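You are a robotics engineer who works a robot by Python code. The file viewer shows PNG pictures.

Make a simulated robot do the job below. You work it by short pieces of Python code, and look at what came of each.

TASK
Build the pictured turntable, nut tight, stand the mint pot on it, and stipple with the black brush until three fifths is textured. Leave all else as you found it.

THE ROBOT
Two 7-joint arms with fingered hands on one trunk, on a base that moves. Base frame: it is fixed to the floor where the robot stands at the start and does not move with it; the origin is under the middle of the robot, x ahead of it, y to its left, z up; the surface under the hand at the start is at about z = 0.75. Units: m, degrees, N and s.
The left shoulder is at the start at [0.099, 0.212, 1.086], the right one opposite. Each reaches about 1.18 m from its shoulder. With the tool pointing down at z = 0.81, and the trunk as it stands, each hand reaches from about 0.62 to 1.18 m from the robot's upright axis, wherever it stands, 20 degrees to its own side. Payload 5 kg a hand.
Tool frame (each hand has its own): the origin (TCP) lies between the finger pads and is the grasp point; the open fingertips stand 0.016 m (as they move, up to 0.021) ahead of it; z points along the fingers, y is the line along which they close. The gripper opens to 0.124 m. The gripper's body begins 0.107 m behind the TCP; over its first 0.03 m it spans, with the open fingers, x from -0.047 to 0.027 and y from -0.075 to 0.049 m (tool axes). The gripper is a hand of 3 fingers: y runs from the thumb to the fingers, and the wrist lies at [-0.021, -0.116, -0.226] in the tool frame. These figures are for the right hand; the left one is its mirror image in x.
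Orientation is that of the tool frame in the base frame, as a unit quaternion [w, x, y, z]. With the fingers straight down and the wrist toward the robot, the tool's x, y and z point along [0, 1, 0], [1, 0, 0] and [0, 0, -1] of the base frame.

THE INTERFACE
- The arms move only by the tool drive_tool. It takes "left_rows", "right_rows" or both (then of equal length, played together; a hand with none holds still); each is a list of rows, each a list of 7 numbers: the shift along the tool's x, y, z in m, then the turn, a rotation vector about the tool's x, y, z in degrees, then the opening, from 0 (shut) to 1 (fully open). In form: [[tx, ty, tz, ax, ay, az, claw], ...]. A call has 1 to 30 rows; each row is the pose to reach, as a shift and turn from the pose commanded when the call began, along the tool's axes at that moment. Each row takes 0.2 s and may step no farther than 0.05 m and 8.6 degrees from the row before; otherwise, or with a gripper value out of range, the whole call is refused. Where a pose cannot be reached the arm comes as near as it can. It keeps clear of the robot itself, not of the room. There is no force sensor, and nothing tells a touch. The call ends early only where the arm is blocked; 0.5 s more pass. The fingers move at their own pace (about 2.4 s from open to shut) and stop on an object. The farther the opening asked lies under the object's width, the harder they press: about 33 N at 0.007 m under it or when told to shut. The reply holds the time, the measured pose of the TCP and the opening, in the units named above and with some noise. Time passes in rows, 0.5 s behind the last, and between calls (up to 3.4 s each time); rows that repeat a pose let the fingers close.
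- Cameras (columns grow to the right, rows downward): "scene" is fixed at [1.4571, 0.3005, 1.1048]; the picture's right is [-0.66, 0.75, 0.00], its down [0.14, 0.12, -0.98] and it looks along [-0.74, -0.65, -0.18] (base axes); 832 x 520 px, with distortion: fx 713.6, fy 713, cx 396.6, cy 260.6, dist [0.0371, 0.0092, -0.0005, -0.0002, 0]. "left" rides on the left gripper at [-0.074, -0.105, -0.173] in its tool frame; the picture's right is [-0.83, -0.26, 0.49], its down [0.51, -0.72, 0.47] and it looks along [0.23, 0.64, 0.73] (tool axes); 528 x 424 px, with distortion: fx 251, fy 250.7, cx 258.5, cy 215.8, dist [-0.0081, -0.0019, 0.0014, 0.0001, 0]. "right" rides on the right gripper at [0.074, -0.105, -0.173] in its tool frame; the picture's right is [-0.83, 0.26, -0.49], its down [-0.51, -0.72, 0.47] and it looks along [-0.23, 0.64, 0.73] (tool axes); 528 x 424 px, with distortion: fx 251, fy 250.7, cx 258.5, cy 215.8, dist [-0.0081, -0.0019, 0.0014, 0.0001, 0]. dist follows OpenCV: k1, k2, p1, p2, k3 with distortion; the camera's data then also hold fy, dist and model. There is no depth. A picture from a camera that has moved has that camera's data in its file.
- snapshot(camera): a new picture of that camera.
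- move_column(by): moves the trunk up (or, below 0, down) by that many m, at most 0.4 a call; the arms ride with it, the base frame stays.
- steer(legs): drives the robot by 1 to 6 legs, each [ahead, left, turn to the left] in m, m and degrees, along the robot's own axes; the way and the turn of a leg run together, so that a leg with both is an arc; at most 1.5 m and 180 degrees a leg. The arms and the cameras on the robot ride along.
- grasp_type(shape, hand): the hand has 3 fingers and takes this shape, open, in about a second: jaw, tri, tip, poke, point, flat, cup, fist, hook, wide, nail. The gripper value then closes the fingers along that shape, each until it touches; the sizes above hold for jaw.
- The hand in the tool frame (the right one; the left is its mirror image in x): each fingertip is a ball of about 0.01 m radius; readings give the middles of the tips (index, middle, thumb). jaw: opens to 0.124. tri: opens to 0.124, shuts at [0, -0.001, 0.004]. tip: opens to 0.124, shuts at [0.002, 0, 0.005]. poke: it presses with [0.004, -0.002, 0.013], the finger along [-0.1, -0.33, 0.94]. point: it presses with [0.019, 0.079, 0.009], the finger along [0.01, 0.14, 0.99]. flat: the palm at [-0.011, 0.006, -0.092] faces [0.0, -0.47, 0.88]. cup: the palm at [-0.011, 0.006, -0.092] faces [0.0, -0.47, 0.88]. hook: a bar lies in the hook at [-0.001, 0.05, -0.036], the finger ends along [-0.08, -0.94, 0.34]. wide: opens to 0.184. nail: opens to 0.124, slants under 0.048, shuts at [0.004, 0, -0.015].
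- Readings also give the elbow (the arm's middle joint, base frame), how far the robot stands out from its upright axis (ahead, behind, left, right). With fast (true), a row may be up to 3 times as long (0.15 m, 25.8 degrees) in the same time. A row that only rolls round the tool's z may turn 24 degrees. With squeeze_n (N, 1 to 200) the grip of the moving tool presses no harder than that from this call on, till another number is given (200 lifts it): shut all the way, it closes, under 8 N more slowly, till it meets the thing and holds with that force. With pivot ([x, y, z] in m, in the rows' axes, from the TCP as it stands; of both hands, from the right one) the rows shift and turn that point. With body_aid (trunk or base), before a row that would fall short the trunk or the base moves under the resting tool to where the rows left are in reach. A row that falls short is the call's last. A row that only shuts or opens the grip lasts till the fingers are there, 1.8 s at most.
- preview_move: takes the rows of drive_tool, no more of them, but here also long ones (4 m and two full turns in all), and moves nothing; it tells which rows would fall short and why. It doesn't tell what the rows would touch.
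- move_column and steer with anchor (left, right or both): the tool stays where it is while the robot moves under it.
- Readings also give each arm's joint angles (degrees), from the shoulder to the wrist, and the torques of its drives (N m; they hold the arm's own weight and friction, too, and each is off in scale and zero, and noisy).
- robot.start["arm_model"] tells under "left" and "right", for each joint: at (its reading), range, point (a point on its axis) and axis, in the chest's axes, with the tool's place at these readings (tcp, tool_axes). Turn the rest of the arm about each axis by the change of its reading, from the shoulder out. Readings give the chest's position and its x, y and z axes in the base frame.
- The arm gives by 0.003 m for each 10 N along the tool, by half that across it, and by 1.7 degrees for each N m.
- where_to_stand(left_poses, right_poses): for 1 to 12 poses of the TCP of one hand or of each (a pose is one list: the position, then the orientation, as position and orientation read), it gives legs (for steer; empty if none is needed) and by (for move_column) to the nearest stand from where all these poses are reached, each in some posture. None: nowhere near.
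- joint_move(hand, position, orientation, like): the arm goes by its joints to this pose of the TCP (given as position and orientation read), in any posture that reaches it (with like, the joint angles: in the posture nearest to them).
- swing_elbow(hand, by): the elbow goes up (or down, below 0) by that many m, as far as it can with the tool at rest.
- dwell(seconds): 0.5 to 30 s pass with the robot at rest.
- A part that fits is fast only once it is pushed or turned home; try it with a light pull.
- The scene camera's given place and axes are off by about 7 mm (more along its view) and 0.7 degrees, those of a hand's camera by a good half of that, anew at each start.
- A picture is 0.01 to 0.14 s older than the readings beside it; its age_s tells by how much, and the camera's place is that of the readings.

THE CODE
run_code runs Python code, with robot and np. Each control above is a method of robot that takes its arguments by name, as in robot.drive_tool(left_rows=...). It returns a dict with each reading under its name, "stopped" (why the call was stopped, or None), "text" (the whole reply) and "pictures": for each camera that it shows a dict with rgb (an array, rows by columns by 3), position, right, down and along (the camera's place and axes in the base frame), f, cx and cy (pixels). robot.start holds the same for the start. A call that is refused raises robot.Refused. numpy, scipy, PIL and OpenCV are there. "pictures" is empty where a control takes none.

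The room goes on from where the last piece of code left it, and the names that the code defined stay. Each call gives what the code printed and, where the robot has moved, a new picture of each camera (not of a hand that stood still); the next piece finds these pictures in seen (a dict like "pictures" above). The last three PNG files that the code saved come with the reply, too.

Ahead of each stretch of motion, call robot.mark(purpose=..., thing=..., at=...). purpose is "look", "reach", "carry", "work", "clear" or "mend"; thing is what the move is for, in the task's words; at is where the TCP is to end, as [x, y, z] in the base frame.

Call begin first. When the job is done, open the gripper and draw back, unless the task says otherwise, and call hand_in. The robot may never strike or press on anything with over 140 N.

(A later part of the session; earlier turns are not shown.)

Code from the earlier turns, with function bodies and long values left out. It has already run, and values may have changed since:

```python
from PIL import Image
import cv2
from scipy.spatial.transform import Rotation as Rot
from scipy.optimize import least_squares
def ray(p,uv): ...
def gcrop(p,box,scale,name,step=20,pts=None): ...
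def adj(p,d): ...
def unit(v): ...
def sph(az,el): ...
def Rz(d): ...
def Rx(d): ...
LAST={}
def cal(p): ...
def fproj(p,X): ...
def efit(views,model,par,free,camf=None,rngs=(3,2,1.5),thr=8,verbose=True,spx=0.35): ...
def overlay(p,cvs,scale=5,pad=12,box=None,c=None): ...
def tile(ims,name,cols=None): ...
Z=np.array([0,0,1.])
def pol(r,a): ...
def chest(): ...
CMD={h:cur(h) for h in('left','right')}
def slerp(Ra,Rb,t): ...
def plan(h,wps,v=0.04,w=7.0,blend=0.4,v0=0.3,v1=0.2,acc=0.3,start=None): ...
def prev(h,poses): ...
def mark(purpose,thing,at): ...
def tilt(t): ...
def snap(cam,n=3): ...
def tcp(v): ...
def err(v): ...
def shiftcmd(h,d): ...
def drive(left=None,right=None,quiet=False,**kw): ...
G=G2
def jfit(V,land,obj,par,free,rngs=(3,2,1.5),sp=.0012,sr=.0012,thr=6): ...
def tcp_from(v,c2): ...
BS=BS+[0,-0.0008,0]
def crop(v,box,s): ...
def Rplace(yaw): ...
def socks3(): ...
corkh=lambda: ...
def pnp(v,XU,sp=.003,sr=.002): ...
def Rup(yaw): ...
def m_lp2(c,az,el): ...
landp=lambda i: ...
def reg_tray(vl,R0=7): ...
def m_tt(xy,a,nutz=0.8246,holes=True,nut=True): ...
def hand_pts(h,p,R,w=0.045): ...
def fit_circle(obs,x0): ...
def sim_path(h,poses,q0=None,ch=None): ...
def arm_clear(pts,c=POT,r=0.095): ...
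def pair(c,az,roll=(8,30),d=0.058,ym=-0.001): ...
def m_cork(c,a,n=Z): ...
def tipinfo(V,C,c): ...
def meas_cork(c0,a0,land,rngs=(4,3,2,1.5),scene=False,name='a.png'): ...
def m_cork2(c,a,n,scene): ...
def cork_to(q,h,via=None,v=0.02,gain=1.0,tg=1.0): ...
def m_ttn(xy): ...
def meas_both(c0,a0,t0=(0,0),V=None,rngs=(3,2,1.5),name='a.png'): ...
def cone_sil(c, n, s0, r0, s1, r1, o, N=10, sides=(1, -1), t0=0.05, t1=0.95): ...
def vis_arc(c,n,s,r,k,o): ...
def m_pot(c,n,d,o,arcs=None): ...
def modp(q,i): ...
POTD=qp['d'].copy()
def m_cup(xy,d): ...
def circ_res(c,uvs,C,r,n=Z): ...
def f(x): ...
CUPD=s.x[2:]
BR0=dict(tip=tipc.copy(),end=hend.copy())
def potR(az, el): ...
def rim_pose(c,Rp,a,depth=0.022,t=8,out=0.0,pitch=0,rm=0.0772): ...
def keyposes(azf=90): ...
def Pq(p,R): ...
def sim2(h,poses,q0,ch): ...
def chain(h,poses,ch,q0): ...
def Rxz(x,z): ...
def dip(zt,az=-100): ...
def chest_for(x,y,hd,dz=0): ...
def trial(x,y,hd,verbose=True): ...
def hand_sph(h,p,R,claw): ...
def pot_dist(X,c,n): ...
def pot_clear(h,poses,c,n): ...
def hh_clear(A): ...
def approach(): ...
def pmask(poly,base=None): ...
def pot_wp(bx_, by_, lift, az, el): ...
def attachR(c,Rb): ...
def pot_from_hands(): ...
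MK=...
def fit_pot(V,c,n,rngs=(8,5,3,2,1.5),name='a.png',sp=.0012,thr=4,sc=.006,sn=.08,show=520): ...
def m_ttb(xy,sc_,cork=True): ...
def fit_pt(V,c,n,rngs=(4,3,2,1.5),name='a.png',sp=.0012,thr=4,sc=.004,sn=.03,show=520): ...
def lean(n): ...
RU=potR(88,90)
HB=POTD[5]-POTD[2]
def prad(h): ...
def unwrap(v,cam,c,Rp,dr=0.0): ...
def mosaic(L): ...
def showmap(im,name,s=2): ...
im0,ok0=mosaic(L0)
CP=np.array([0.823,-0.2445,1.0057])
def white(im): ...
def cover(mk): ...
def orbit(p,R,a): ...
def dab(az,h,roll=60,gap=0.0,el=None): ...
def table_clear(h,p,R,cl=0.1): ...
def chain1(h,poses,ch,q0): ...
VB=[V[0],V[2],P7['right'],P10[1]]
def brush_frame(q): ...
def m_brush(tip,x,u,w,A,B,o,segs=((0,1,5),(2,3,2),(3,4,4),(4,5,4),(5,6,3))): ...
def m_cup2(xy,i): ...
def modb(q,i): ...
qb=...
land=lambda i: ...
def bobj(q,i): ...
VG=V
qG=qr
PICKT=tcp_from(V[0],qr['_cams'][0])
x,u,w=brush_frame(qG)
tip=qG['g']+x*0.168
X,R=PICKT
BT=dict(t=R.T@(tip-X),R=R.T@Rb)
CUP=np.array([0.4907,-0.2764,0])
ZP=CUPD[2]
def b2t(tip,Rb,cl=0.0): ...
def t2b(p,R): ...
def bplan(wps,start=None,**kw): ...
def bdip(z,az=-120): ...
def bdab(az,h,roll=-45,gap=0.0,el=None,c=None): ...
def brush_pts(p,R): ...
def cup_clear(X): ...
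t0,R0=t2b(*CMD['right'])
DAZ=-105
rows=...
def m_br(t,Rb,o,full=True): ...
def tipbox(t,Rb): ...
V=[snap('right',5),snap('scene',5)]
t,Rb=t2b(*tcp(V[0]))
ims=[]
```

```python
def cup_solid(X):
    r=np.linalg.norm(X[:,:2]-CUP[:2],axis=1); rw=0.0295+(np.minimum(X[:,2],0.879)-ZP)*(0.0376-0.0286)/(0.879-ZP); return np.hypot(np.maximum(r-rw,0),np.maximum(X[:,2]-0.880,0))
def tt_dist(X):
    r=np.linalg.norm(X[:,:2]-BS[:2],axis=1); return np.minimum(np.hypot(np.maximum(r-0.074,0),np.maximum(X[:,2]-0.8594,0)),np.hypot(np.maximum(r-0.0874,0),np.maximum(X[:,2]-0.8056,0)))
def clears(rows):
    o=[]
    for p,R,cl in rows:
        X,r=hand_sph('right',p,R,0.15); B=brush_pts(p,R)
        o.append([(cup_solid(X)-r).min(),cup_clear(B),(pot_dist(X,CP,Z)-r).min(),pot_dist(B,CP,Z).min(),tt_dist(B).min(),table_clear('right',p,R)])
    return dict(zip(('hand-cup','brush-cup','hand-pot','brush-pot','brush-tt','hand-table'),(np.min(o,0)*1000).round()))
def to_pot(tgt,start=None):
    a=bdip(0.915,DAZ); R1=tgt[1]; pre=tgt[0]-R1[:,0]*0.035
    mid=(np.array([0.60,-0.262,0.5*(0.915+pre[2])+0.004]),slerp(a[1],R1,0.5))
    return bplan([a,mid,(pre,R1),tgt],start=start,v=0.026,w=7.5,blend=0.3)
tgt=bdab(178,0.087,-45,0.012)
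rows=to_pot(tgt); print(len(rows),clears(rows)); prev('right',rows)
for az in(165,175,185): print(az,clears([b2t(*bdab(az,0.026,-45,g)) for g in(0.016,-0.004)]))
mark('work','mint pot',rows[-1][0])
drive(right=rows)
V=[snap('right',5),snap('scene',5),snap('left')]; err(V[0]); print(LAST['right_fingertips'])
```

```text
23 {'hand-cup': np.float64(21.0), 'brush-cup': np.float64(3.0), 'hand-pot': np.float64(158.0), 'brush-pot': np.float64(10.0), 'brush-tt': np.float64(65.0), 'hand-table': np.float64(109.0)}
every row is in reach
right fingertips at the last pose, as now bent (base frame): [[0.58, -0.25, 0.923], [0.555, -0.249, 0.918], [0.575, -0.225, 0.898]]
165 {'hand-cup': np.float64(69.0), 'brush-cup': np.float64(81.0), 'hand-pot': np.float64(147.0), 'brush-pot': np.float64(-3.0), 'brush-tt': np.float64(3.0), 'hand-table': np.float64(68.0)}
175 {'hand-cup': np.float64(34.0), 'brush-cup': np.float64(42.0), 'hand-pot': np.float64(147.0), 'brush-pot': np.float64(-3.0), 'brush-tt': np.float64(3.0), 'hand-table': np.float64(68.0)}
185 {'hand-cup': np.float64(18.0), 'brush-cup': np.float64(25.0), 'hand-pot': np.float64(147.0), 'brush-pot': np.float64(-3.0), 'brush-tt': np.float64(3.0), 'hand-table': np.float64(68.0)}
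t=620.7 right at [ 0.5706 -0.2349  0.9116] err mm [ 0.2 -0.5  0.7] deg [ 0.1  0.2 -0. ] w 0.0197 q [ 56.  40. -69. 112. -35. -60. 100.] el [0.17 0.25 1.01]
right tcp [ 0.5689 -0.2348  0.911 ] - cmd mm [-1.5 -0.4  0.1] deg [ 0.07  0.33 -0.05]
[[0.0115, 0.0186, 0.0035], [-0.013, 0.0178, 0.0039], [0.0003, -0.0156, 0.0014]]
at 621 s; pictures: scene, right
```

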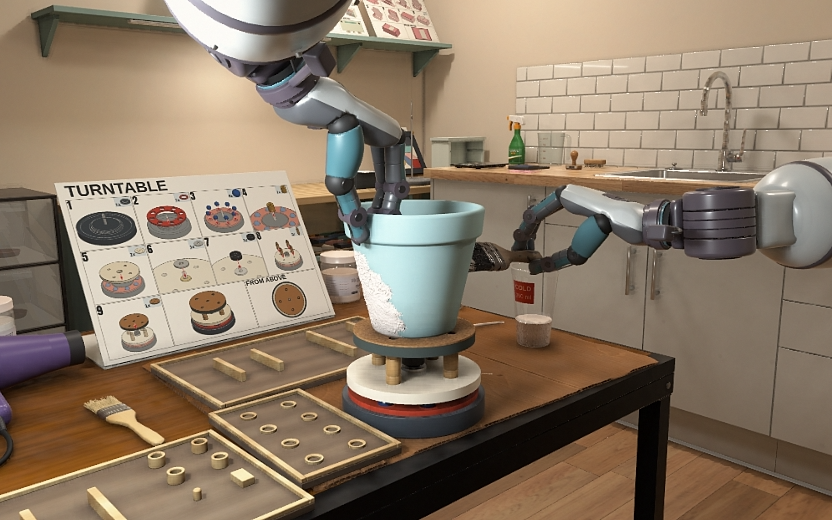

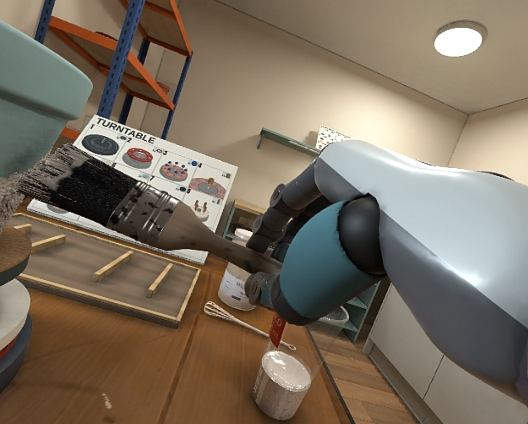

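```python
t,Rb=t2b(*tcp(V[0])); C=[cal(v) for v in V]
a=overlay(V[0],m_br(t,Rb,C[0]['position'])+[('l',t+Rb[:,1]*.0235,t-Rb[:,1]*.0235,0.0,5)]+m_pot(CP,Z,POTD,C[0]['position']),5,box=(0,100,300,300),c=C[0])
Image.fromarray(a).save('a.png')
b=overlay(V[1],m_br(t,Rb,C[1]['position'])+m_pot(CP,Z,POTD,C[1]['position']),8,box=(440,200,580,300),c=C[1]); Image.fromarray(b).save('b.png')
gcrop(VG[0],(0,100,300,300),5,'c.png',step=0)
```

```text
at 621 s; pictures: a.png, b.png, c.png
```

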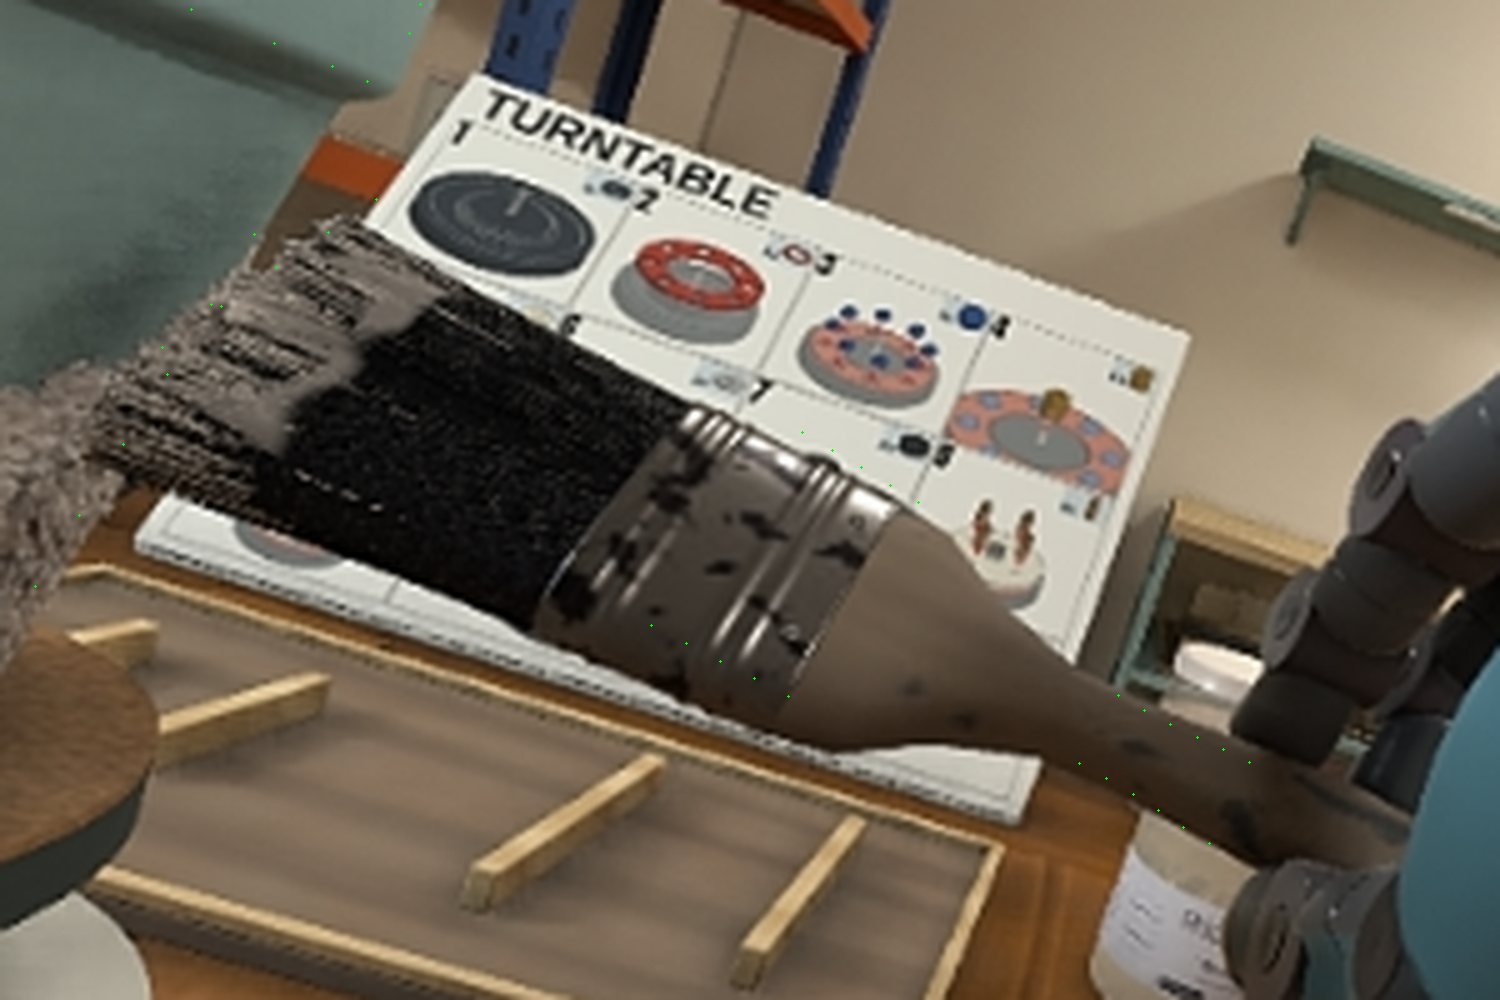

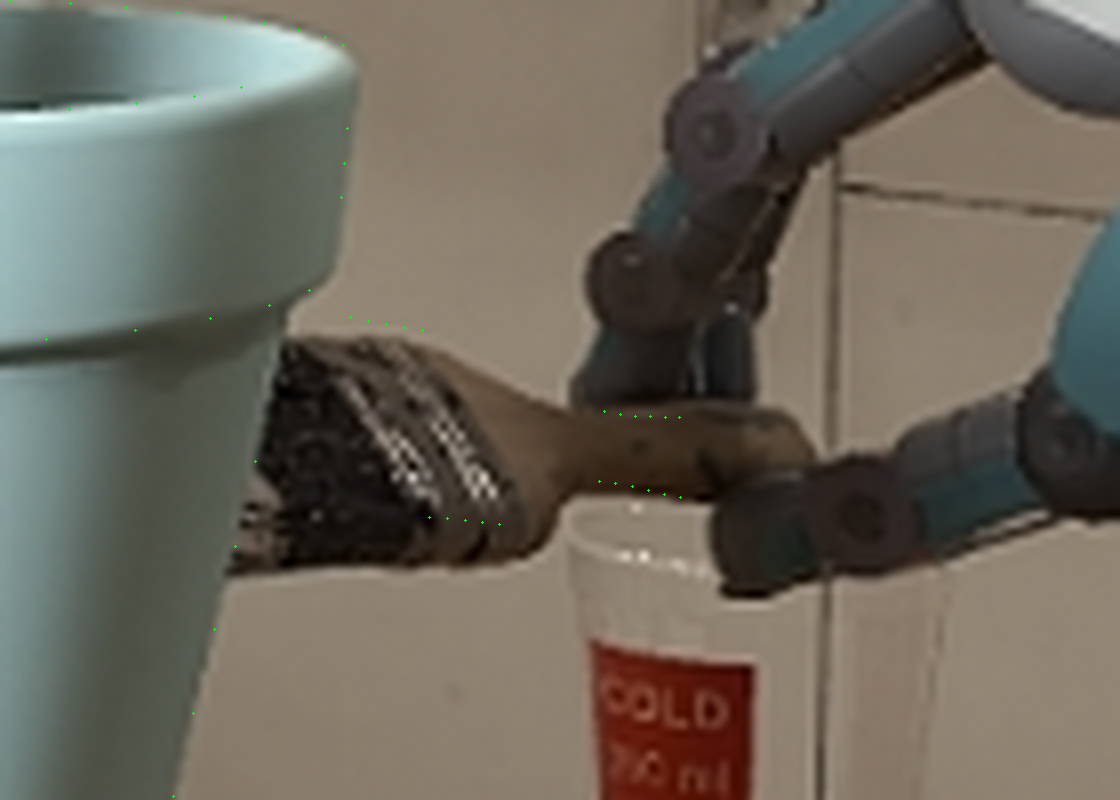

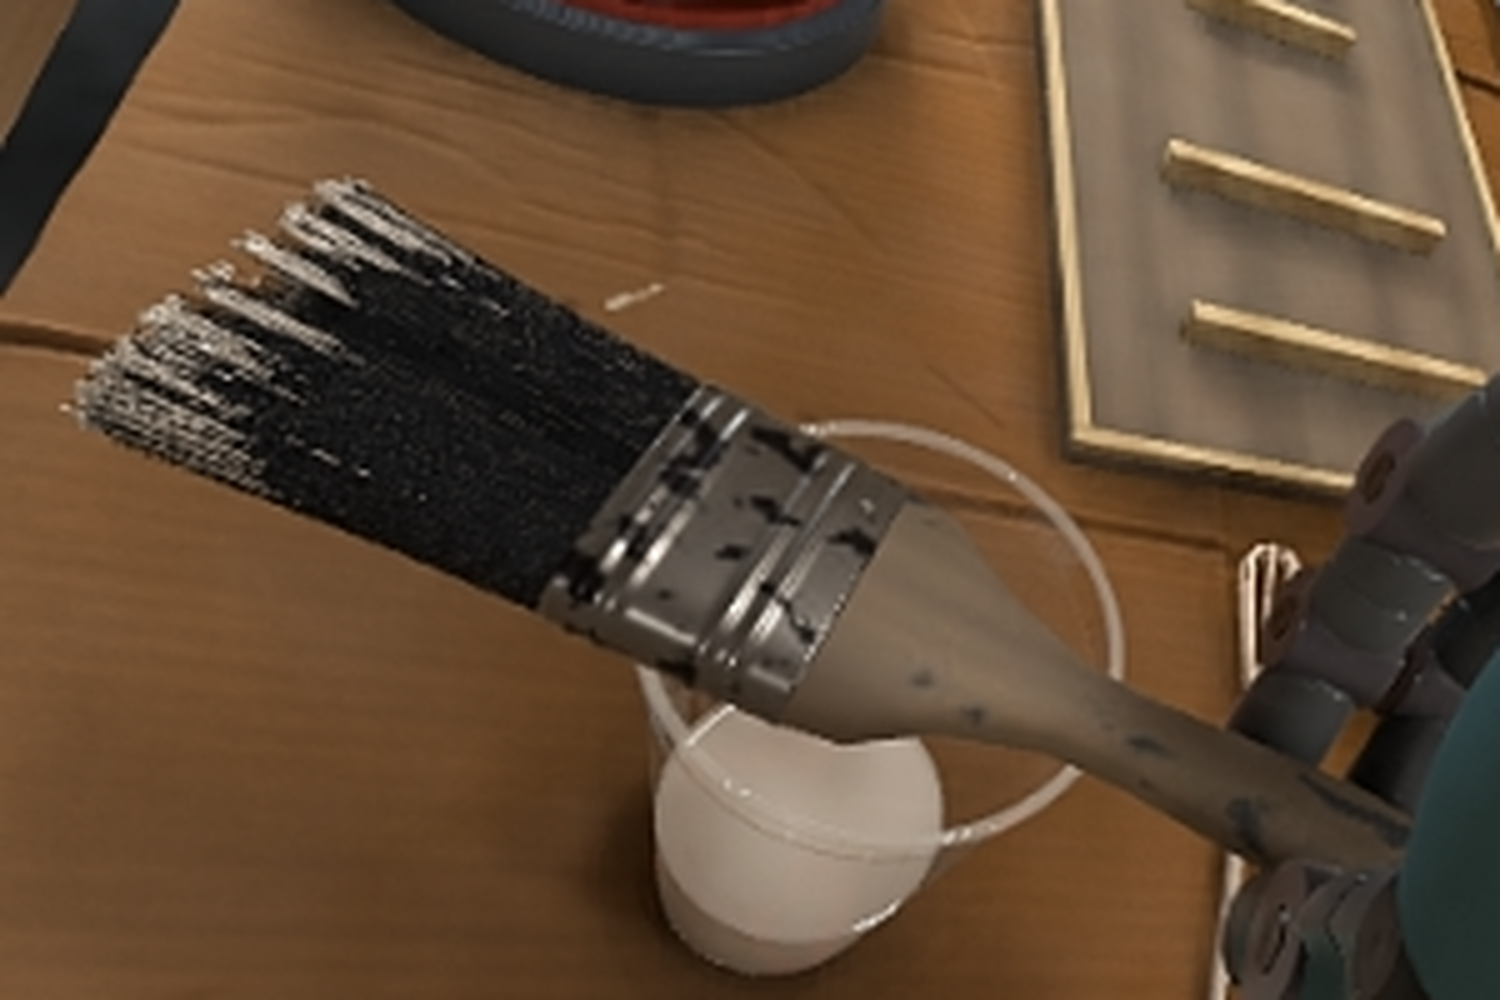

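```python
def cam_in_tool(v):
    c=cal(v); X,R=tcp(v); q=dict(c); q['position']=R.T@(c['position']-X)
    for k in('right','down','along'): q[k]=R.T@c[k]
    return q
CT=cam_in_tool(VG[0]); BT0={k:v.copy() for k,v in BT.items()}
def on_brush(uv,zb):
    d=BT0['R'].T@ray(CT,uv); o=BT0['R'].T@(CT['position']-BT0['t']); return o+d*(zb-o[2])/d[2]
for nm,uv in dict(tip1=(15.5,180),tip2=(27,163),tip3=(48,147),tip4=(66,136.5),ferF1=(116,206),ferF2=(138,179),ferB1=(159,237),ferB2=(179,201)).items(): print(nm,(on_brush(uv,-0.008)*1000).round(1))
FEAT=[((137,193),-.008),((152,202),-.008),((146,210),-.008),((170,208),-.008),((158,189),-.007),((159,224),-.008),((132,218),-.008),((184,236),-.007),((194,243),-.006),((228,249),-.0055),((247,264),-.003)]
FX=np.array([on_brush(uv,z) for uv,z in FEAT])
def gray(v): 
    g=np.log(v['rgb'].astype(np.float32).mean(-1)+8); return np.minimum(g-cv2.GaussianBlur(g,(0,0),4),0.05).astype(np.float32)
GREF=gray(VG[0])
def track(v,guess=None,verbose=True):
    g=gray(v); B=guess or BT; U=fproj(CT,B['t']+FX@B['R'].T); M=[]; Wt=[]
    for (uv,_),u in zip(FEAT,U):
        T=cv2.getRectSubPix(GREF,(15,15),(float(uv[0]),float(uv[1]))); S_=cv2.getRectSubPix(g,(31,31),(float(u[0]),float(u[1])))
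        r=cv2.matchTemplate(S_,T,cv2.TM_CCOEFF_NORMED); j,i=np.unravel_index(r.argmax(),r.shape); d=np.array([i-8.,j-8.])
        if 0<i<16 and 0<j<16:
            d[0]+=0.5*(r[j,i-1]-r[j,i+1])/(r[j,i-1]-2*r[j,i]+r[j,i+1]); d[1]+=0.5*(r[j-1,i]-r[j+1,i])/(r[j-1,i]-2*r[j,i]+r[j+1,i])
        M.append(u+d); Wt.append(max(0,r.max()-0.35)/0.4)
    M=np.array(M); Wt=np.array(Wt); piv=np.array([0,0,0.0035])
    def pose(x): Rr=Rot.from_rotvec(x[3:]).as_matrix(); return piv+x[:3]+Rr@(BT0['t']-piv),Rr@BT0['R']
    def f(x):
        t,R=pose(x); e=(fproj(CT,t+FX@R.T)-M)*Wt[:,None]/0.3; return np.r_[e.ravel(),x[:3]/np.array([.002,.0004,.001]),x[3:]/np.array([.08,.06,.04])]
    s=least_squares(f,np.zeros(6),x_scale=[.001]*3+[.01]*3,loss='soft_l1'); t,R=pose(s.x)
    if verbose: print('brush in hand: shift mm',(s.x[:3]*1000).round(1),'turn deg',np.degrees(s.x[3:]).round(1),'tip',(t*1000).round(1),'res px',round(float(np.median(np.abs(s.fun[:-6])))*0.3,2),'n',int((Wt>0.3).sum()))
    return dict(t=t,R=R)
B1=track(V[0]); B1=track(V[0],B1)
```

```text
tip1 [ -4.5 -34.1  -8. ]
tip2 [ -0. -21.  -8.]
tip3 [ 1.1 -3.5 -8. ]
tip4 [ 0.3 11.2 -8. ]
ferF1 [-56.  -17.6  -8. ]
ferF2 [-54.4  10.7  -8. ]
ferB1 [-90.5 -22.7  -8. ]
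ferB2 [-87.7  12.1  -8. ]
brush in hand: shift mm [0.3 0.1 0.2] turn deg [ 0.4 -2.6 -0.2] tip [174.8  -0.2  11.2] res px 0.1 n 10
brush in hand: shift mm [0.3 0.1 0.1] turn deg [ 0.5 -2.6 -0.2] tip [174.8  -0.4  11.1] res px 0.12 n 10
at 621 s; pictures: none, as the robot has not moved
```

```python
S2=np.array([0.012,0.050,0.059,0.086,0.128,0.140,0.160,0.176])
def m_brush2(tip,Rb,A,B,o,segs=((0,1,6),(2,3,5),(4,5,2),(5,6,4),(6,7,3)),rf=(0.8,0.8,0.8,0.8,0.55,0.55,0.55,0.55)):
    x,u,w=Rb.T; cv=[]
    def sil(i,sg):
        c=tip-x*S2[i]; nn=unit(np.cross(x,o-c))*sg; a,b=nn@u,nn@w; r=rf[i]*B[i]; return c+u*(A[i]-r)*np.sign(a)+w*(B[i]-r)*np.sign(b)+nn*r
    for i,j,N in segs:
        for sg in(1,-1): cv.append(('l',sil(i,sg),sil(j,sg),0.0,N))
    return cv
def Rq(q): x,u,w=brush_frame(q); return np.c_[x,-u,-w]
CB2=qb['_cams']
par=dict(g=[0.4474,-0.3333,0.8842],ae=[58.0,2.2],ae2=[0.],A=[.0235,.0205,.0205,.0205,.006,.0058,.0075,.0085],B=[.009,.0075,.0075,.0075,.005,.005,.0053,.0053],dv=np.zeros((4,6)))
modb2=lambda q,i:m_brush2(q['g']+Rq(q)[:,0]*0.168,Rq(q),q['A'],q['B'],CB2[i]['position'])
q2=efit(VB,modb2,par,dict(g=.001,ae=1.,ae2=2,A=.001,B=.0006,dv=.0003),camf=lambda q,i:adj(CB2[i],q['dv'][i]),rngs=(2,1.5,1.2),thr=5)
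print(q2['g'],q2['ae'],q2['ae2'],'\nA',q2['A'],'\nB',q2['B'])
tp=lambda q:q['g']+Rq(q)[:,0]*0.168
tile([overlay(v,modb2(q2,i)+[('l',tp(q2)+Rq(q2)[:,1]*.0235,tp(q2)-Rq(q2)[:,1]*.0235,0.0,6)],700,pad=10,c=c) for i,(v,c) in enumerate(zip(VB,q2['_cams']))],'a.png',2)
```

```text
fit: [('right', 72, 80, 0.21), ('scene', 78, 80, 0.2), ('right', 72, 80, 0.24), ('left', 66, 80, 0.09)]
[ 0.447  -0.333   0.8846] [58.1533  1.9406] [-2.0072] 
A [0.0229 0.0211 0.0217 0.0221 0.0064 0.0056 0.0071 0.0081] 
B [0.0083 0.0072 0.0077 0.0078 0.0052 0.0057 0.006  0.0056]
at 621 s; pictures: a.png
```

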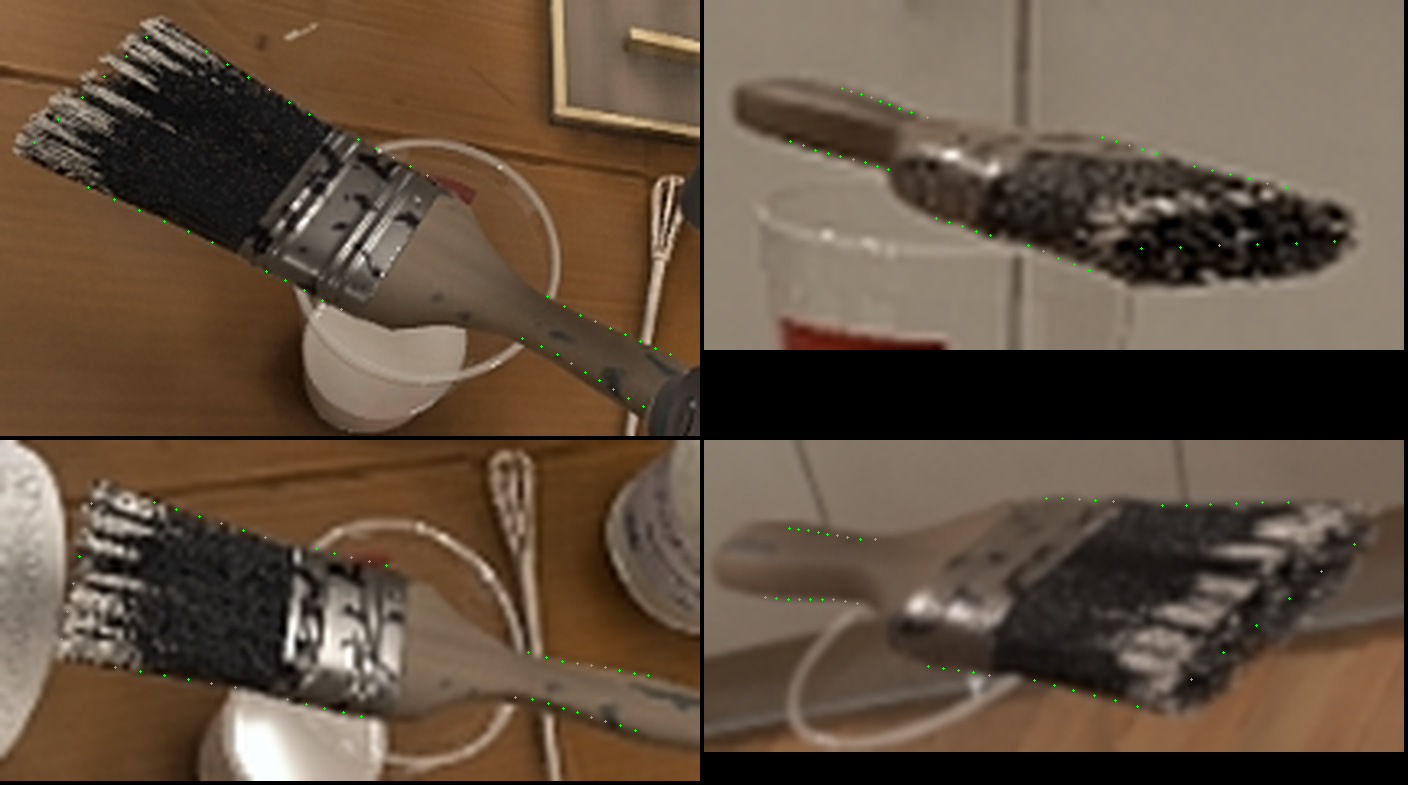

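```python
BA,BB=q2['A'],q2['B']; BR0.update(tip=tp(q2),R=Rq(q2),g=q2['g'])
Cg=qG['_cams']; pg=dict(g=q2['g'],ae=q2['ae'],ae2=q2['ae2'])
q3=efit(VG,lambda q,i:m_brush2(tp(q),Rq(q),BA,BB,Cg[i]['position']),pg,dict(g=.0007,ae=1.,ae2=2),camf=lambda q,i:Cg[i],rngs=(2.5,1.5,1.2),thr=5); print(q3['g'],q3['ae'],q3['ae2'])
X,R=PICKT; BT0=dict(t=R.T@(tp(q3)-X),R=R.T@Rq(q3)); BT={k:v.copy() for k,v in BT0.items()}; print(BT0['t'],np.degrees(Rot.from_matrix(BT0['R']).as_rotvec()))
FX=np.array([on_brush(uv,z) for uv,z in FEAT]); print((FX*1000).round())
BT=track(V[0]); BT=track(V[0])
def bmask(v,pad=4):
    t,Rb=BT['t'],BT['R']; L=np.array([(-s,sy*a,sz*b) for s,a,b in((-.002,.025,.01),(.094,.023,.009),(.205,.009,.007)) for sy in(1,-1) for sz in(1,-1)])
    m=pmask([[(250,240),(270,185),(330,135),(528,160),(528,424),(260,345),(240,300),(240,272)]])
    cv2.fillConvexPoly(m,cv2.convexHull(fproj(CT,t+L@Rb.T).astype(np.int32)),1); return cv2.dilate(m,np.ones((2*pad+1,)*2,np.uint8))
def pot_now(Vsc):
    C=cal(Vsc); mod=lambda q,i:m_pot(q['c'],tilt(q['t']),POTD,C['position'])
    q=efit([Vsc],mod,dict(c=CP,t=[0,0]),dict(c=[.0006,.0006,.0004],t=.004),rngs=(2,1.5),thr=4,verbose=False); return q
def reg_right(v,name=None,c=None):
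    c=CP if c is None else c; v['mask']=bmask(v,2); C0=cal(v); o=C0['position']
    land=lambda i:m_potR(c,o)+m_ttR(o)+m_cup2(CUP,0)[1:]
    q=jfit([v],land,lambda q,i:[],{},{},rngs=(6,4,2.5,1.5),sp=.002,sr=.001,thr=5); cam=q['_cams'][0]; X,R=tcp_from(v,cam)
    if name: Image.fromarray(overlay(v,land(0)+m_brush2(*t2b(X,R),BA,BB,cam['position']),3,box=(0,0,330,424),c=cam)).save(name)
    return cam,X,R
def m_potR(c,o):
    ro,ri,hc,rc,rb,H,r0=POTD
    return cone_sil(c,Z,-H,r0,-hc,rb,o,10,t0=.1,t1=.95)+cone_sil(c,Z,-hc,rc+0.0003,0,ro+0.001,o,6,t0=.12,t1=.8)+[('c',c-Z*0.001,Z,ro-0.001,(-75,75),30)]
def m_ttR(o):
    B=np.r_[BS[:2],0]; return [('c',B+Z*0.8594,Z,G['corkd'][0],(-120,120),50),('c',B+Z*0.8056,Z,0.082,(-110,110),40),('l',B+Z*0.847,B+Z*0.858,G['corkd'][0],4),('l',B+Z*0.757,B+Z*0.770,0.0874,4)]
V[1]['mask']=None; V[2]['mask']=MK['left']
qq=fit_pt([V[2],V[1]],CP,Z,name=None,sc=.001,sn=.005)
cam,X,R=reg_right(V[0],'a.png'); t,Rb=t2b(X,R)
def tipinfo2(t,Rb,c=None):
    c=CP if c is None else c; P=np.array([t+Rb[:,1]*a for a in(-.021,0,.021)]); h=P[:,2]-(c[2]-POTD[5]); r=np.linalg.norm(P[:,:2]-c[:2],axis=1)
    print('tip az',np.degrees(np.arctan2(P[:,1]-c[1],P[:,0]-c[0])).round(1)%360,'h',(h*1000).round(1),'gap',((r-prad(h))*1000).round(1),'axis az/el',round(np.degrees(np.arctan2(Rb[1,0],Rb[0,0]))%360,1),round(np.degrees(np.arcsin(Rb[2,0])),1))
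tipinfo2(t,Rb); print('true-cmd',((X-CMD['right'][0])*1000).round(1))
```

```text
fit: [('right', 50, 80, 0.26), ('scene', 72, 80, 0.1)]
[ 0.4486 -0.3339  0.8848] [59.3292  1.9583] [-1.7471]
[ 0.175  -0.0073  0.0021] [-1.7125  0.125  -2.5047]
[[ -61.    4.   -8.]
 [ -73.    3.   -8.]
 [ -73.   -5.   -8.]
 [ -86.    5.   -8.]
 [ -71.   16.   -7.]
 [ -85.  -10.   -8.]
 [ -68.  -15.   -8.]
 [-104.  -10.   -7.]
 [-113.  -10.   -6.]
 [-139.   -2.   -6.]
 [-159.   -5.   -3.]]
brush in hand: shift mm [0.3 0.1 0.1] turn deg [ 0.3 -2.7 -0.1] tip [175.1  -7.7  10.3] res px 0.09 n 10
brush in hand: shift mm [0.3 0.1 0.1] turn deg [ 0.5 -2.6 -0.2] tip [175.1  -7.9  10.1] res px 0.11 n 10
fit: [('left', 88, 152, 0.19), ('scene', 167, 192, 0.35)]
rim centre [ 0.8229 -0.2446  1.0054] tilt deg [-0.14  0.08] axis [ 0.8245 -0.2436] foot-seat mm [-1.2 -1.2  3.1]
fit: [('right', 74, 254, 0.36)]
tip az [168.3 178.8 188.8] h [56.9 72.2 87.4] gap [14.2 11.8 11.9] axis az/el 358.5 8.6
true-cmd [ 0.4 -1.8 -0.7]
at 621 s; pictures: a.png
```

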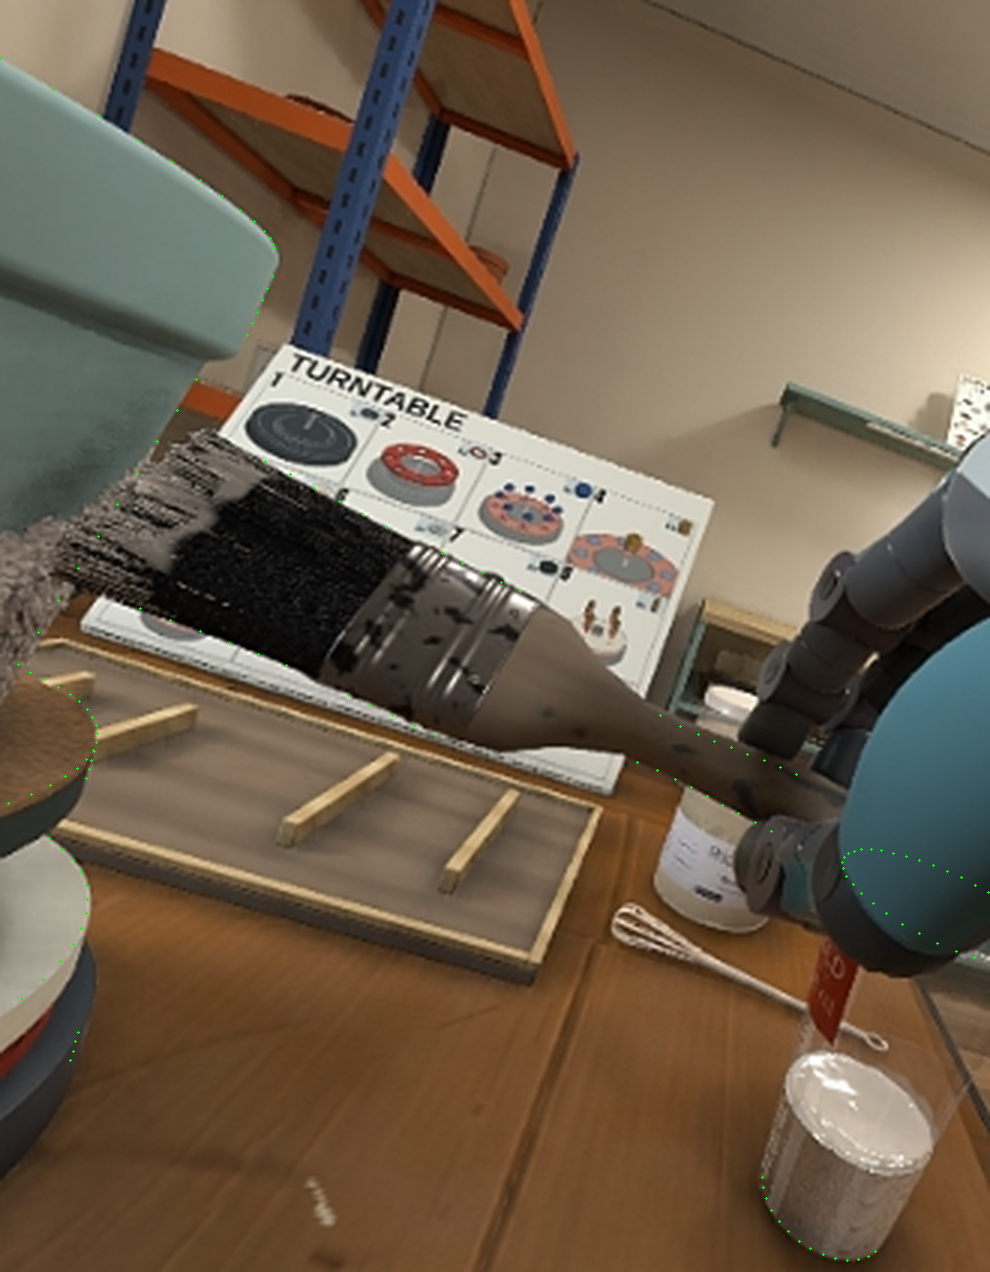

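```python
CP=np.array([0.823,-0.2445,1.0055])
shiftcmd('right',X-CMD['right'][0])
TQ0={h:np.array(LAST[h+'_joint torques']) for h in CMD}
rows=bplan([bdab(178,0.087,-45,0.010)],v=0.012)+[b2t(*bdab(178,0.087,-45,g)) for g in(0.003,-0.004)]
drive(right=rows)
V1=[snap('right',5),snap('scene',5),snap('left')]
for h in CMD: print(h,(np.array(LAST[h+'_joint torques'])-TQ0[h]).round(2))
Bc=track(V1[0]); cam,X,R=reg_right(V1[0]); t,Rb=X+R@Bc['t'],R@Bc['R']; tipinfo2(t,Rb); print('true-cmd',((X-CMD['right'][0])*1000).round(1))
qq=fit_pt([V1[1]],CP,Z,name=None,sc=.001,sn=.01)
tile([crop(V[0],(0,100,180,250),4),crop(V1[0],(0,100,180,250),4)],'a.png')
```

```text
t=622.0 right at [ 0.5843 -0.2333  0.9142] err mm [-1.1  0.9  1.2] deg [ 0.   0.2 -0.2] w 0.0194 q [ 56.  39. -68. 112. -32. -61. 101.] el [0.18 0.25 1.01]
left [-0.23 -2.5   0.7   1.67  0.28  0.01  0.09]
right [ 0.8  -3.99 -0.89  0.97 -0.07  1.16  0.17]
brush in hand: shift mm [-0.1  0.5  0.6] turn deg [ 0.3 -2.  -0.7] tip [174.7  -9.    8.9] res px 0.15 n 10
fit: [('right', 68, 254, 0.48)]
tip az [164.2 177.1 188.9] h [ 72.7  87.3 101.8] gap [-0.2 -2.2 -1.1] axis az/el 358.6 12.7
true-cmd [-1.4  0.1 -0.2]
fit: [('scene', 164, 192, 0.35)]
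rim centre [ 0.824  -0.2442  1.0055] tilt deg [ 0.03 -0.12] axis [ 0.8236 -0.2441] foot-seat mm [0.3 0.1 3.2]
at 622 s; pictures: scene, right, a.png
```

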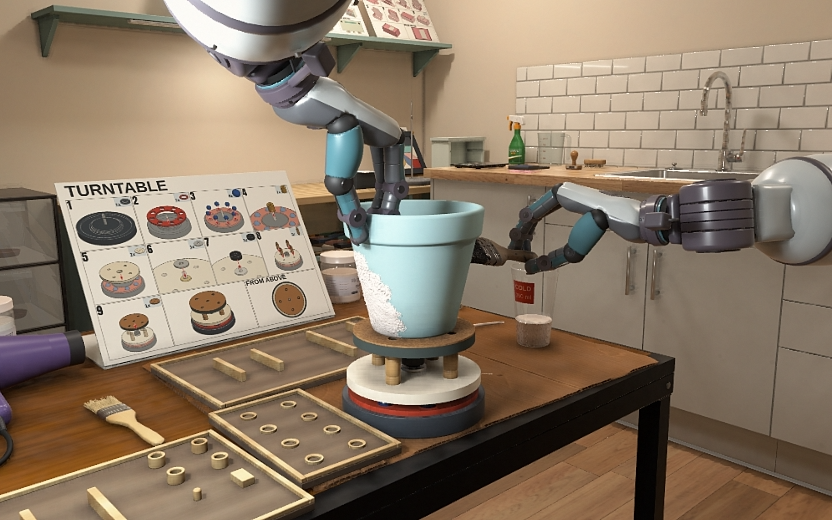

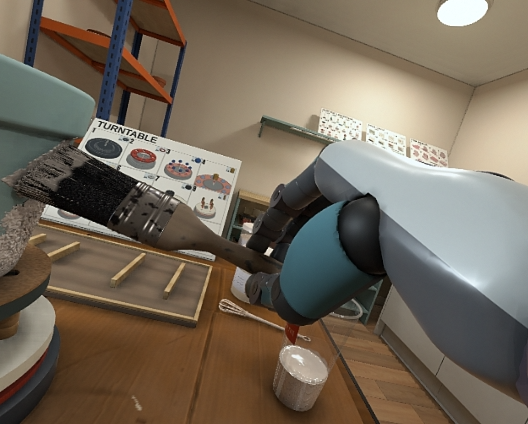

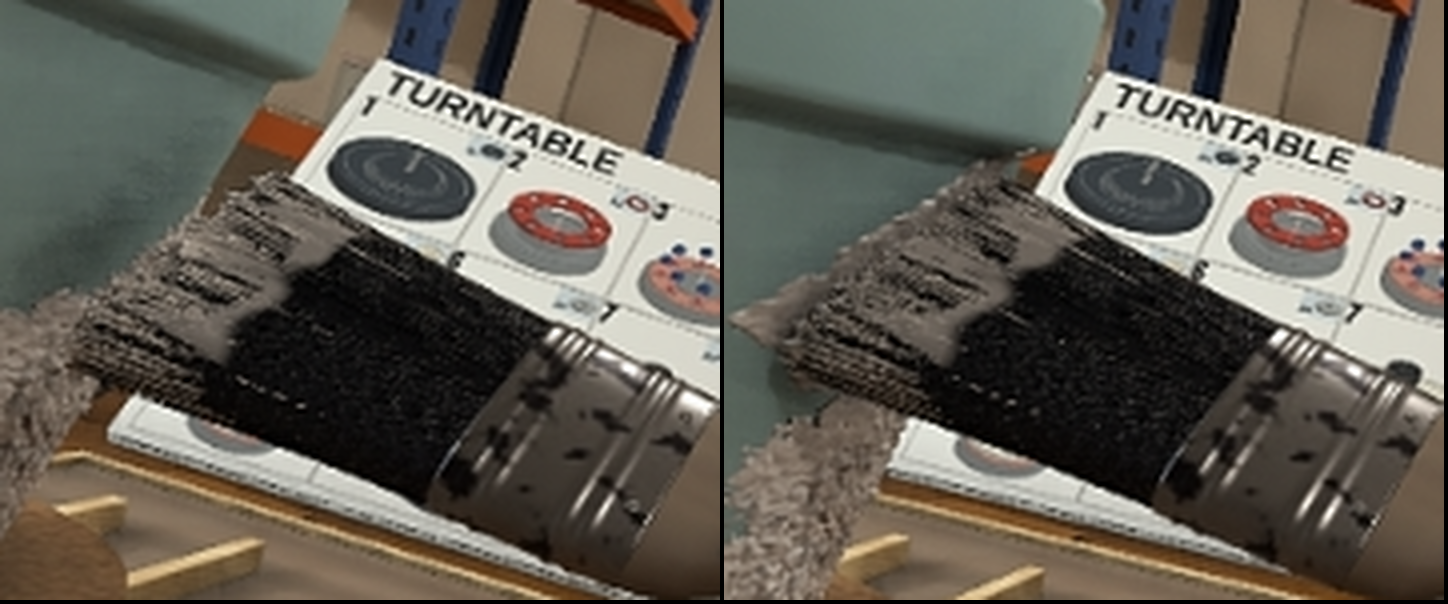

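```python
drive(right=[b2t(*bdab(178,0.087,-45,g)) for g in(0.008,0.022)])
V2=[snap('right',5),snap('scene',5),snap('left')]
BT=track(V2[0]); cam,X,R=reg_right(V2[0]); tipinfo2(*t2b(X,R)); print('true-cmd',((X-CMD['right'][0])*1000).round(1))
ROT=0.0
def RPot(): return Rz(ROT)@RU
im,w=unwrap(V2[0],cam,CP,RPot(),dr=0.0005); im[w==0]=0
a=showmap(im,None,3)[:,110*6:220*6]; b=showmap(im0,None,3)[:,110*6:220*6]
tile([a,b],'a.png'); Image.fromarray(crop(V2[0],(0,40,200,300),4)).save('b.png')
```

```text
t=622.9 right at [ 0.5603 -0.2318  0.9065] err mm [ 0.2  1.5 -0.8] deg [-0.   0.   0.1] w 0.0194 q [ 55.  41. -68. 112. -32. -59. 103.] el [0.16 0.26 1.01]
brush in hand: shift mm [0.2 0.3 0.3] turn deg [-0.8 -2.5 -0.4] tip [175.   -8.2  10.2] res px 0.2 n 11
fit: [('right', 73, 254, 0.37)]
tip az [169.1 178.4 187.1] h [65.1 79.9 94.7] gap [24.3 23.1 24.2] axis az/el 358.3 12.6
true-cmd [-0.1 -1.2 -1.6]
at 623 s; pictures: scene, right, a.png, b.png
```

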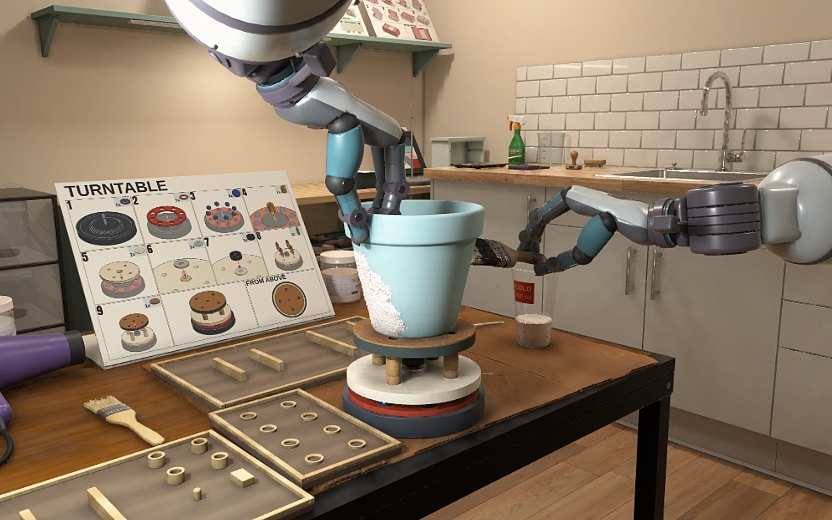

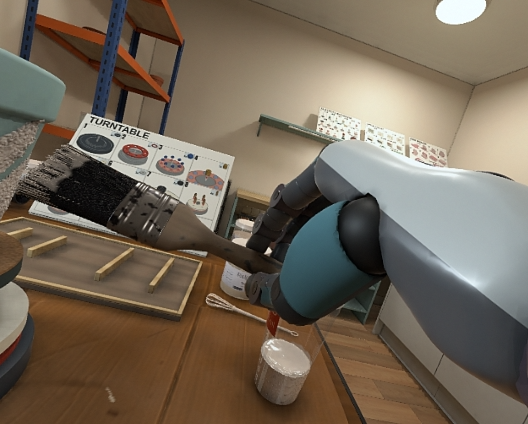

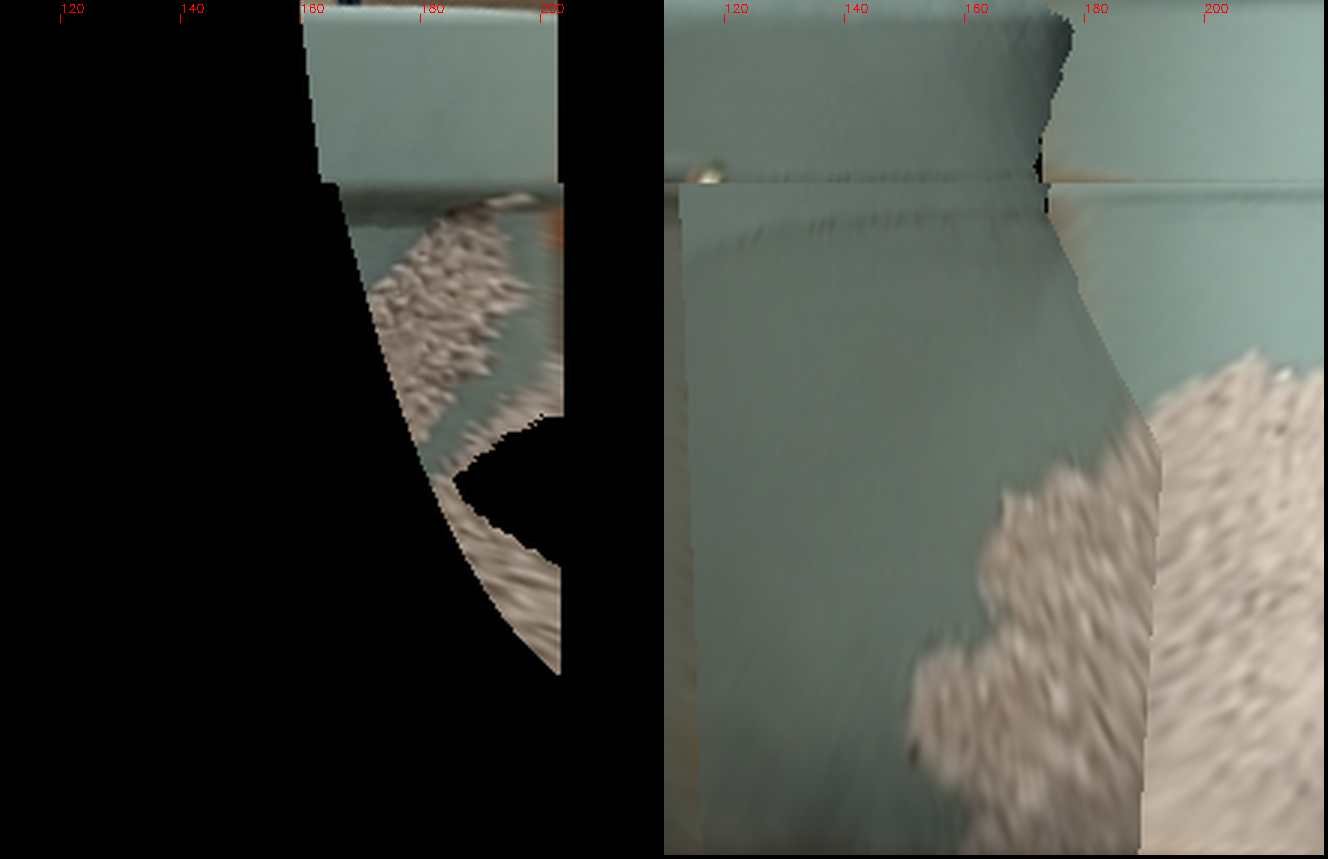

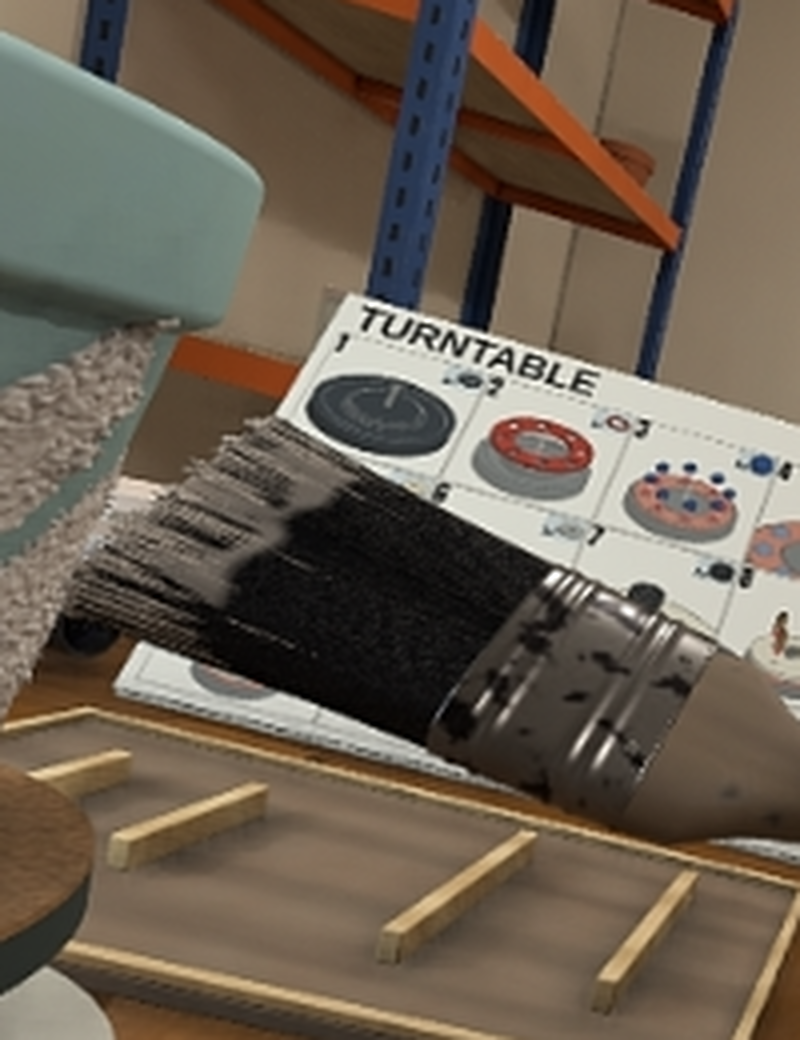

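```python
shiftcmd('right',0.5*(X-CMD['right'][0]))
DABS=[(178-ROT,0.087)]
def dab_rows(lst,roll=-45,deep=0.004,start=None,out=0.012,last=0.02):
    rows=[]; s=start or t2b(*CMD['right'])
    for k,(az,h) in enumerate(lst):
        tgt=bdab(az,h,roll,0.011); wps=[tgt]
        h0=s[0][2]-(CP[2]-POTD[5])
        if (h0<HB-0.008)!=(h<HB):   # step past the collar's ledge farther out
            m=0.5*(s[0]+tgt[0]); u=unit(np.r_[m[:2]-CP[:2],0]); m=np.r_[CP[:2],m[2]]+u*max(0.094,np.linalg.norm(m[:2]-CP[:2])); wps=[(m,slerp(s[1],tgt[1],0.5)),tgt]
        rows+=bplan(wps,start=s,v=0.028,w=7.5,v0=0.8,v1=0.8)
        rows+=[b2t(*bdab(az,h,roll,g)) for g in(0.003,-deep,-deep,out)]
        s=bdab(az,h,roll,out)
    if last: rows.append(b2t(*bdab(az,h,roll,last)))
    return rows
def look(lo=100,hi=230,sync_=0.5,name='a.png'):
    global BT
    v=snap('right',5); BT=track(v); cam,X,R=reg_right(v); tipinfo2(*t2b(X,R)); e=X-CMD['right'][0]; print('true-cmd',(e*1000).round(1)); shiftcmd('right',sync_*e)
    im,w=unwrap(v,cam,CP,RPot(),dr=0.0005); im[w==0]=0
    tile([crop(v,(0,0,200,300),3),showmap(im,None,3)[:,lo*6:hi*6]],name); return im,w
rows=dab_rows([(178,0.127)],last=0.022); print(len(rows),[round(pot_dist(brush_pts(*r[:2]),CP,Z).min()*1000) for r in rows])
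drive(right=rows); DABS.append((178-ROT,0.127))
U1=look()
```

```text
8 [16, 13, 10, 2, -4, -4, 11, 21]
t=625.1 right at [ 0.5443 -0.2308  0.9782] err mm [-0.3  1.7  0.8] deg [ 0.1  0.1 -0. ] w 0.0194 q [ 62.  44. -68. 119. -21. -65.  89.] el [0.14 0.23 1.06]
brush in hand: shift mm [0.1 0.1 0.1] turn deg [ 0.4 -3.5 -0.2] tip [174.8  -8.   12.9] res px 0.13 n 10
fit: [('right', 46, 254, 0.25)]
tip az [170.8 179.2 187.3] h [109.1 123.6 138.1] gap [28.9 22.9 24.3] axis az/el 357.2 3.2
true-cmd [-0.8  0.   0.4]
at 625 s; pictures: scene, right, a.png
```

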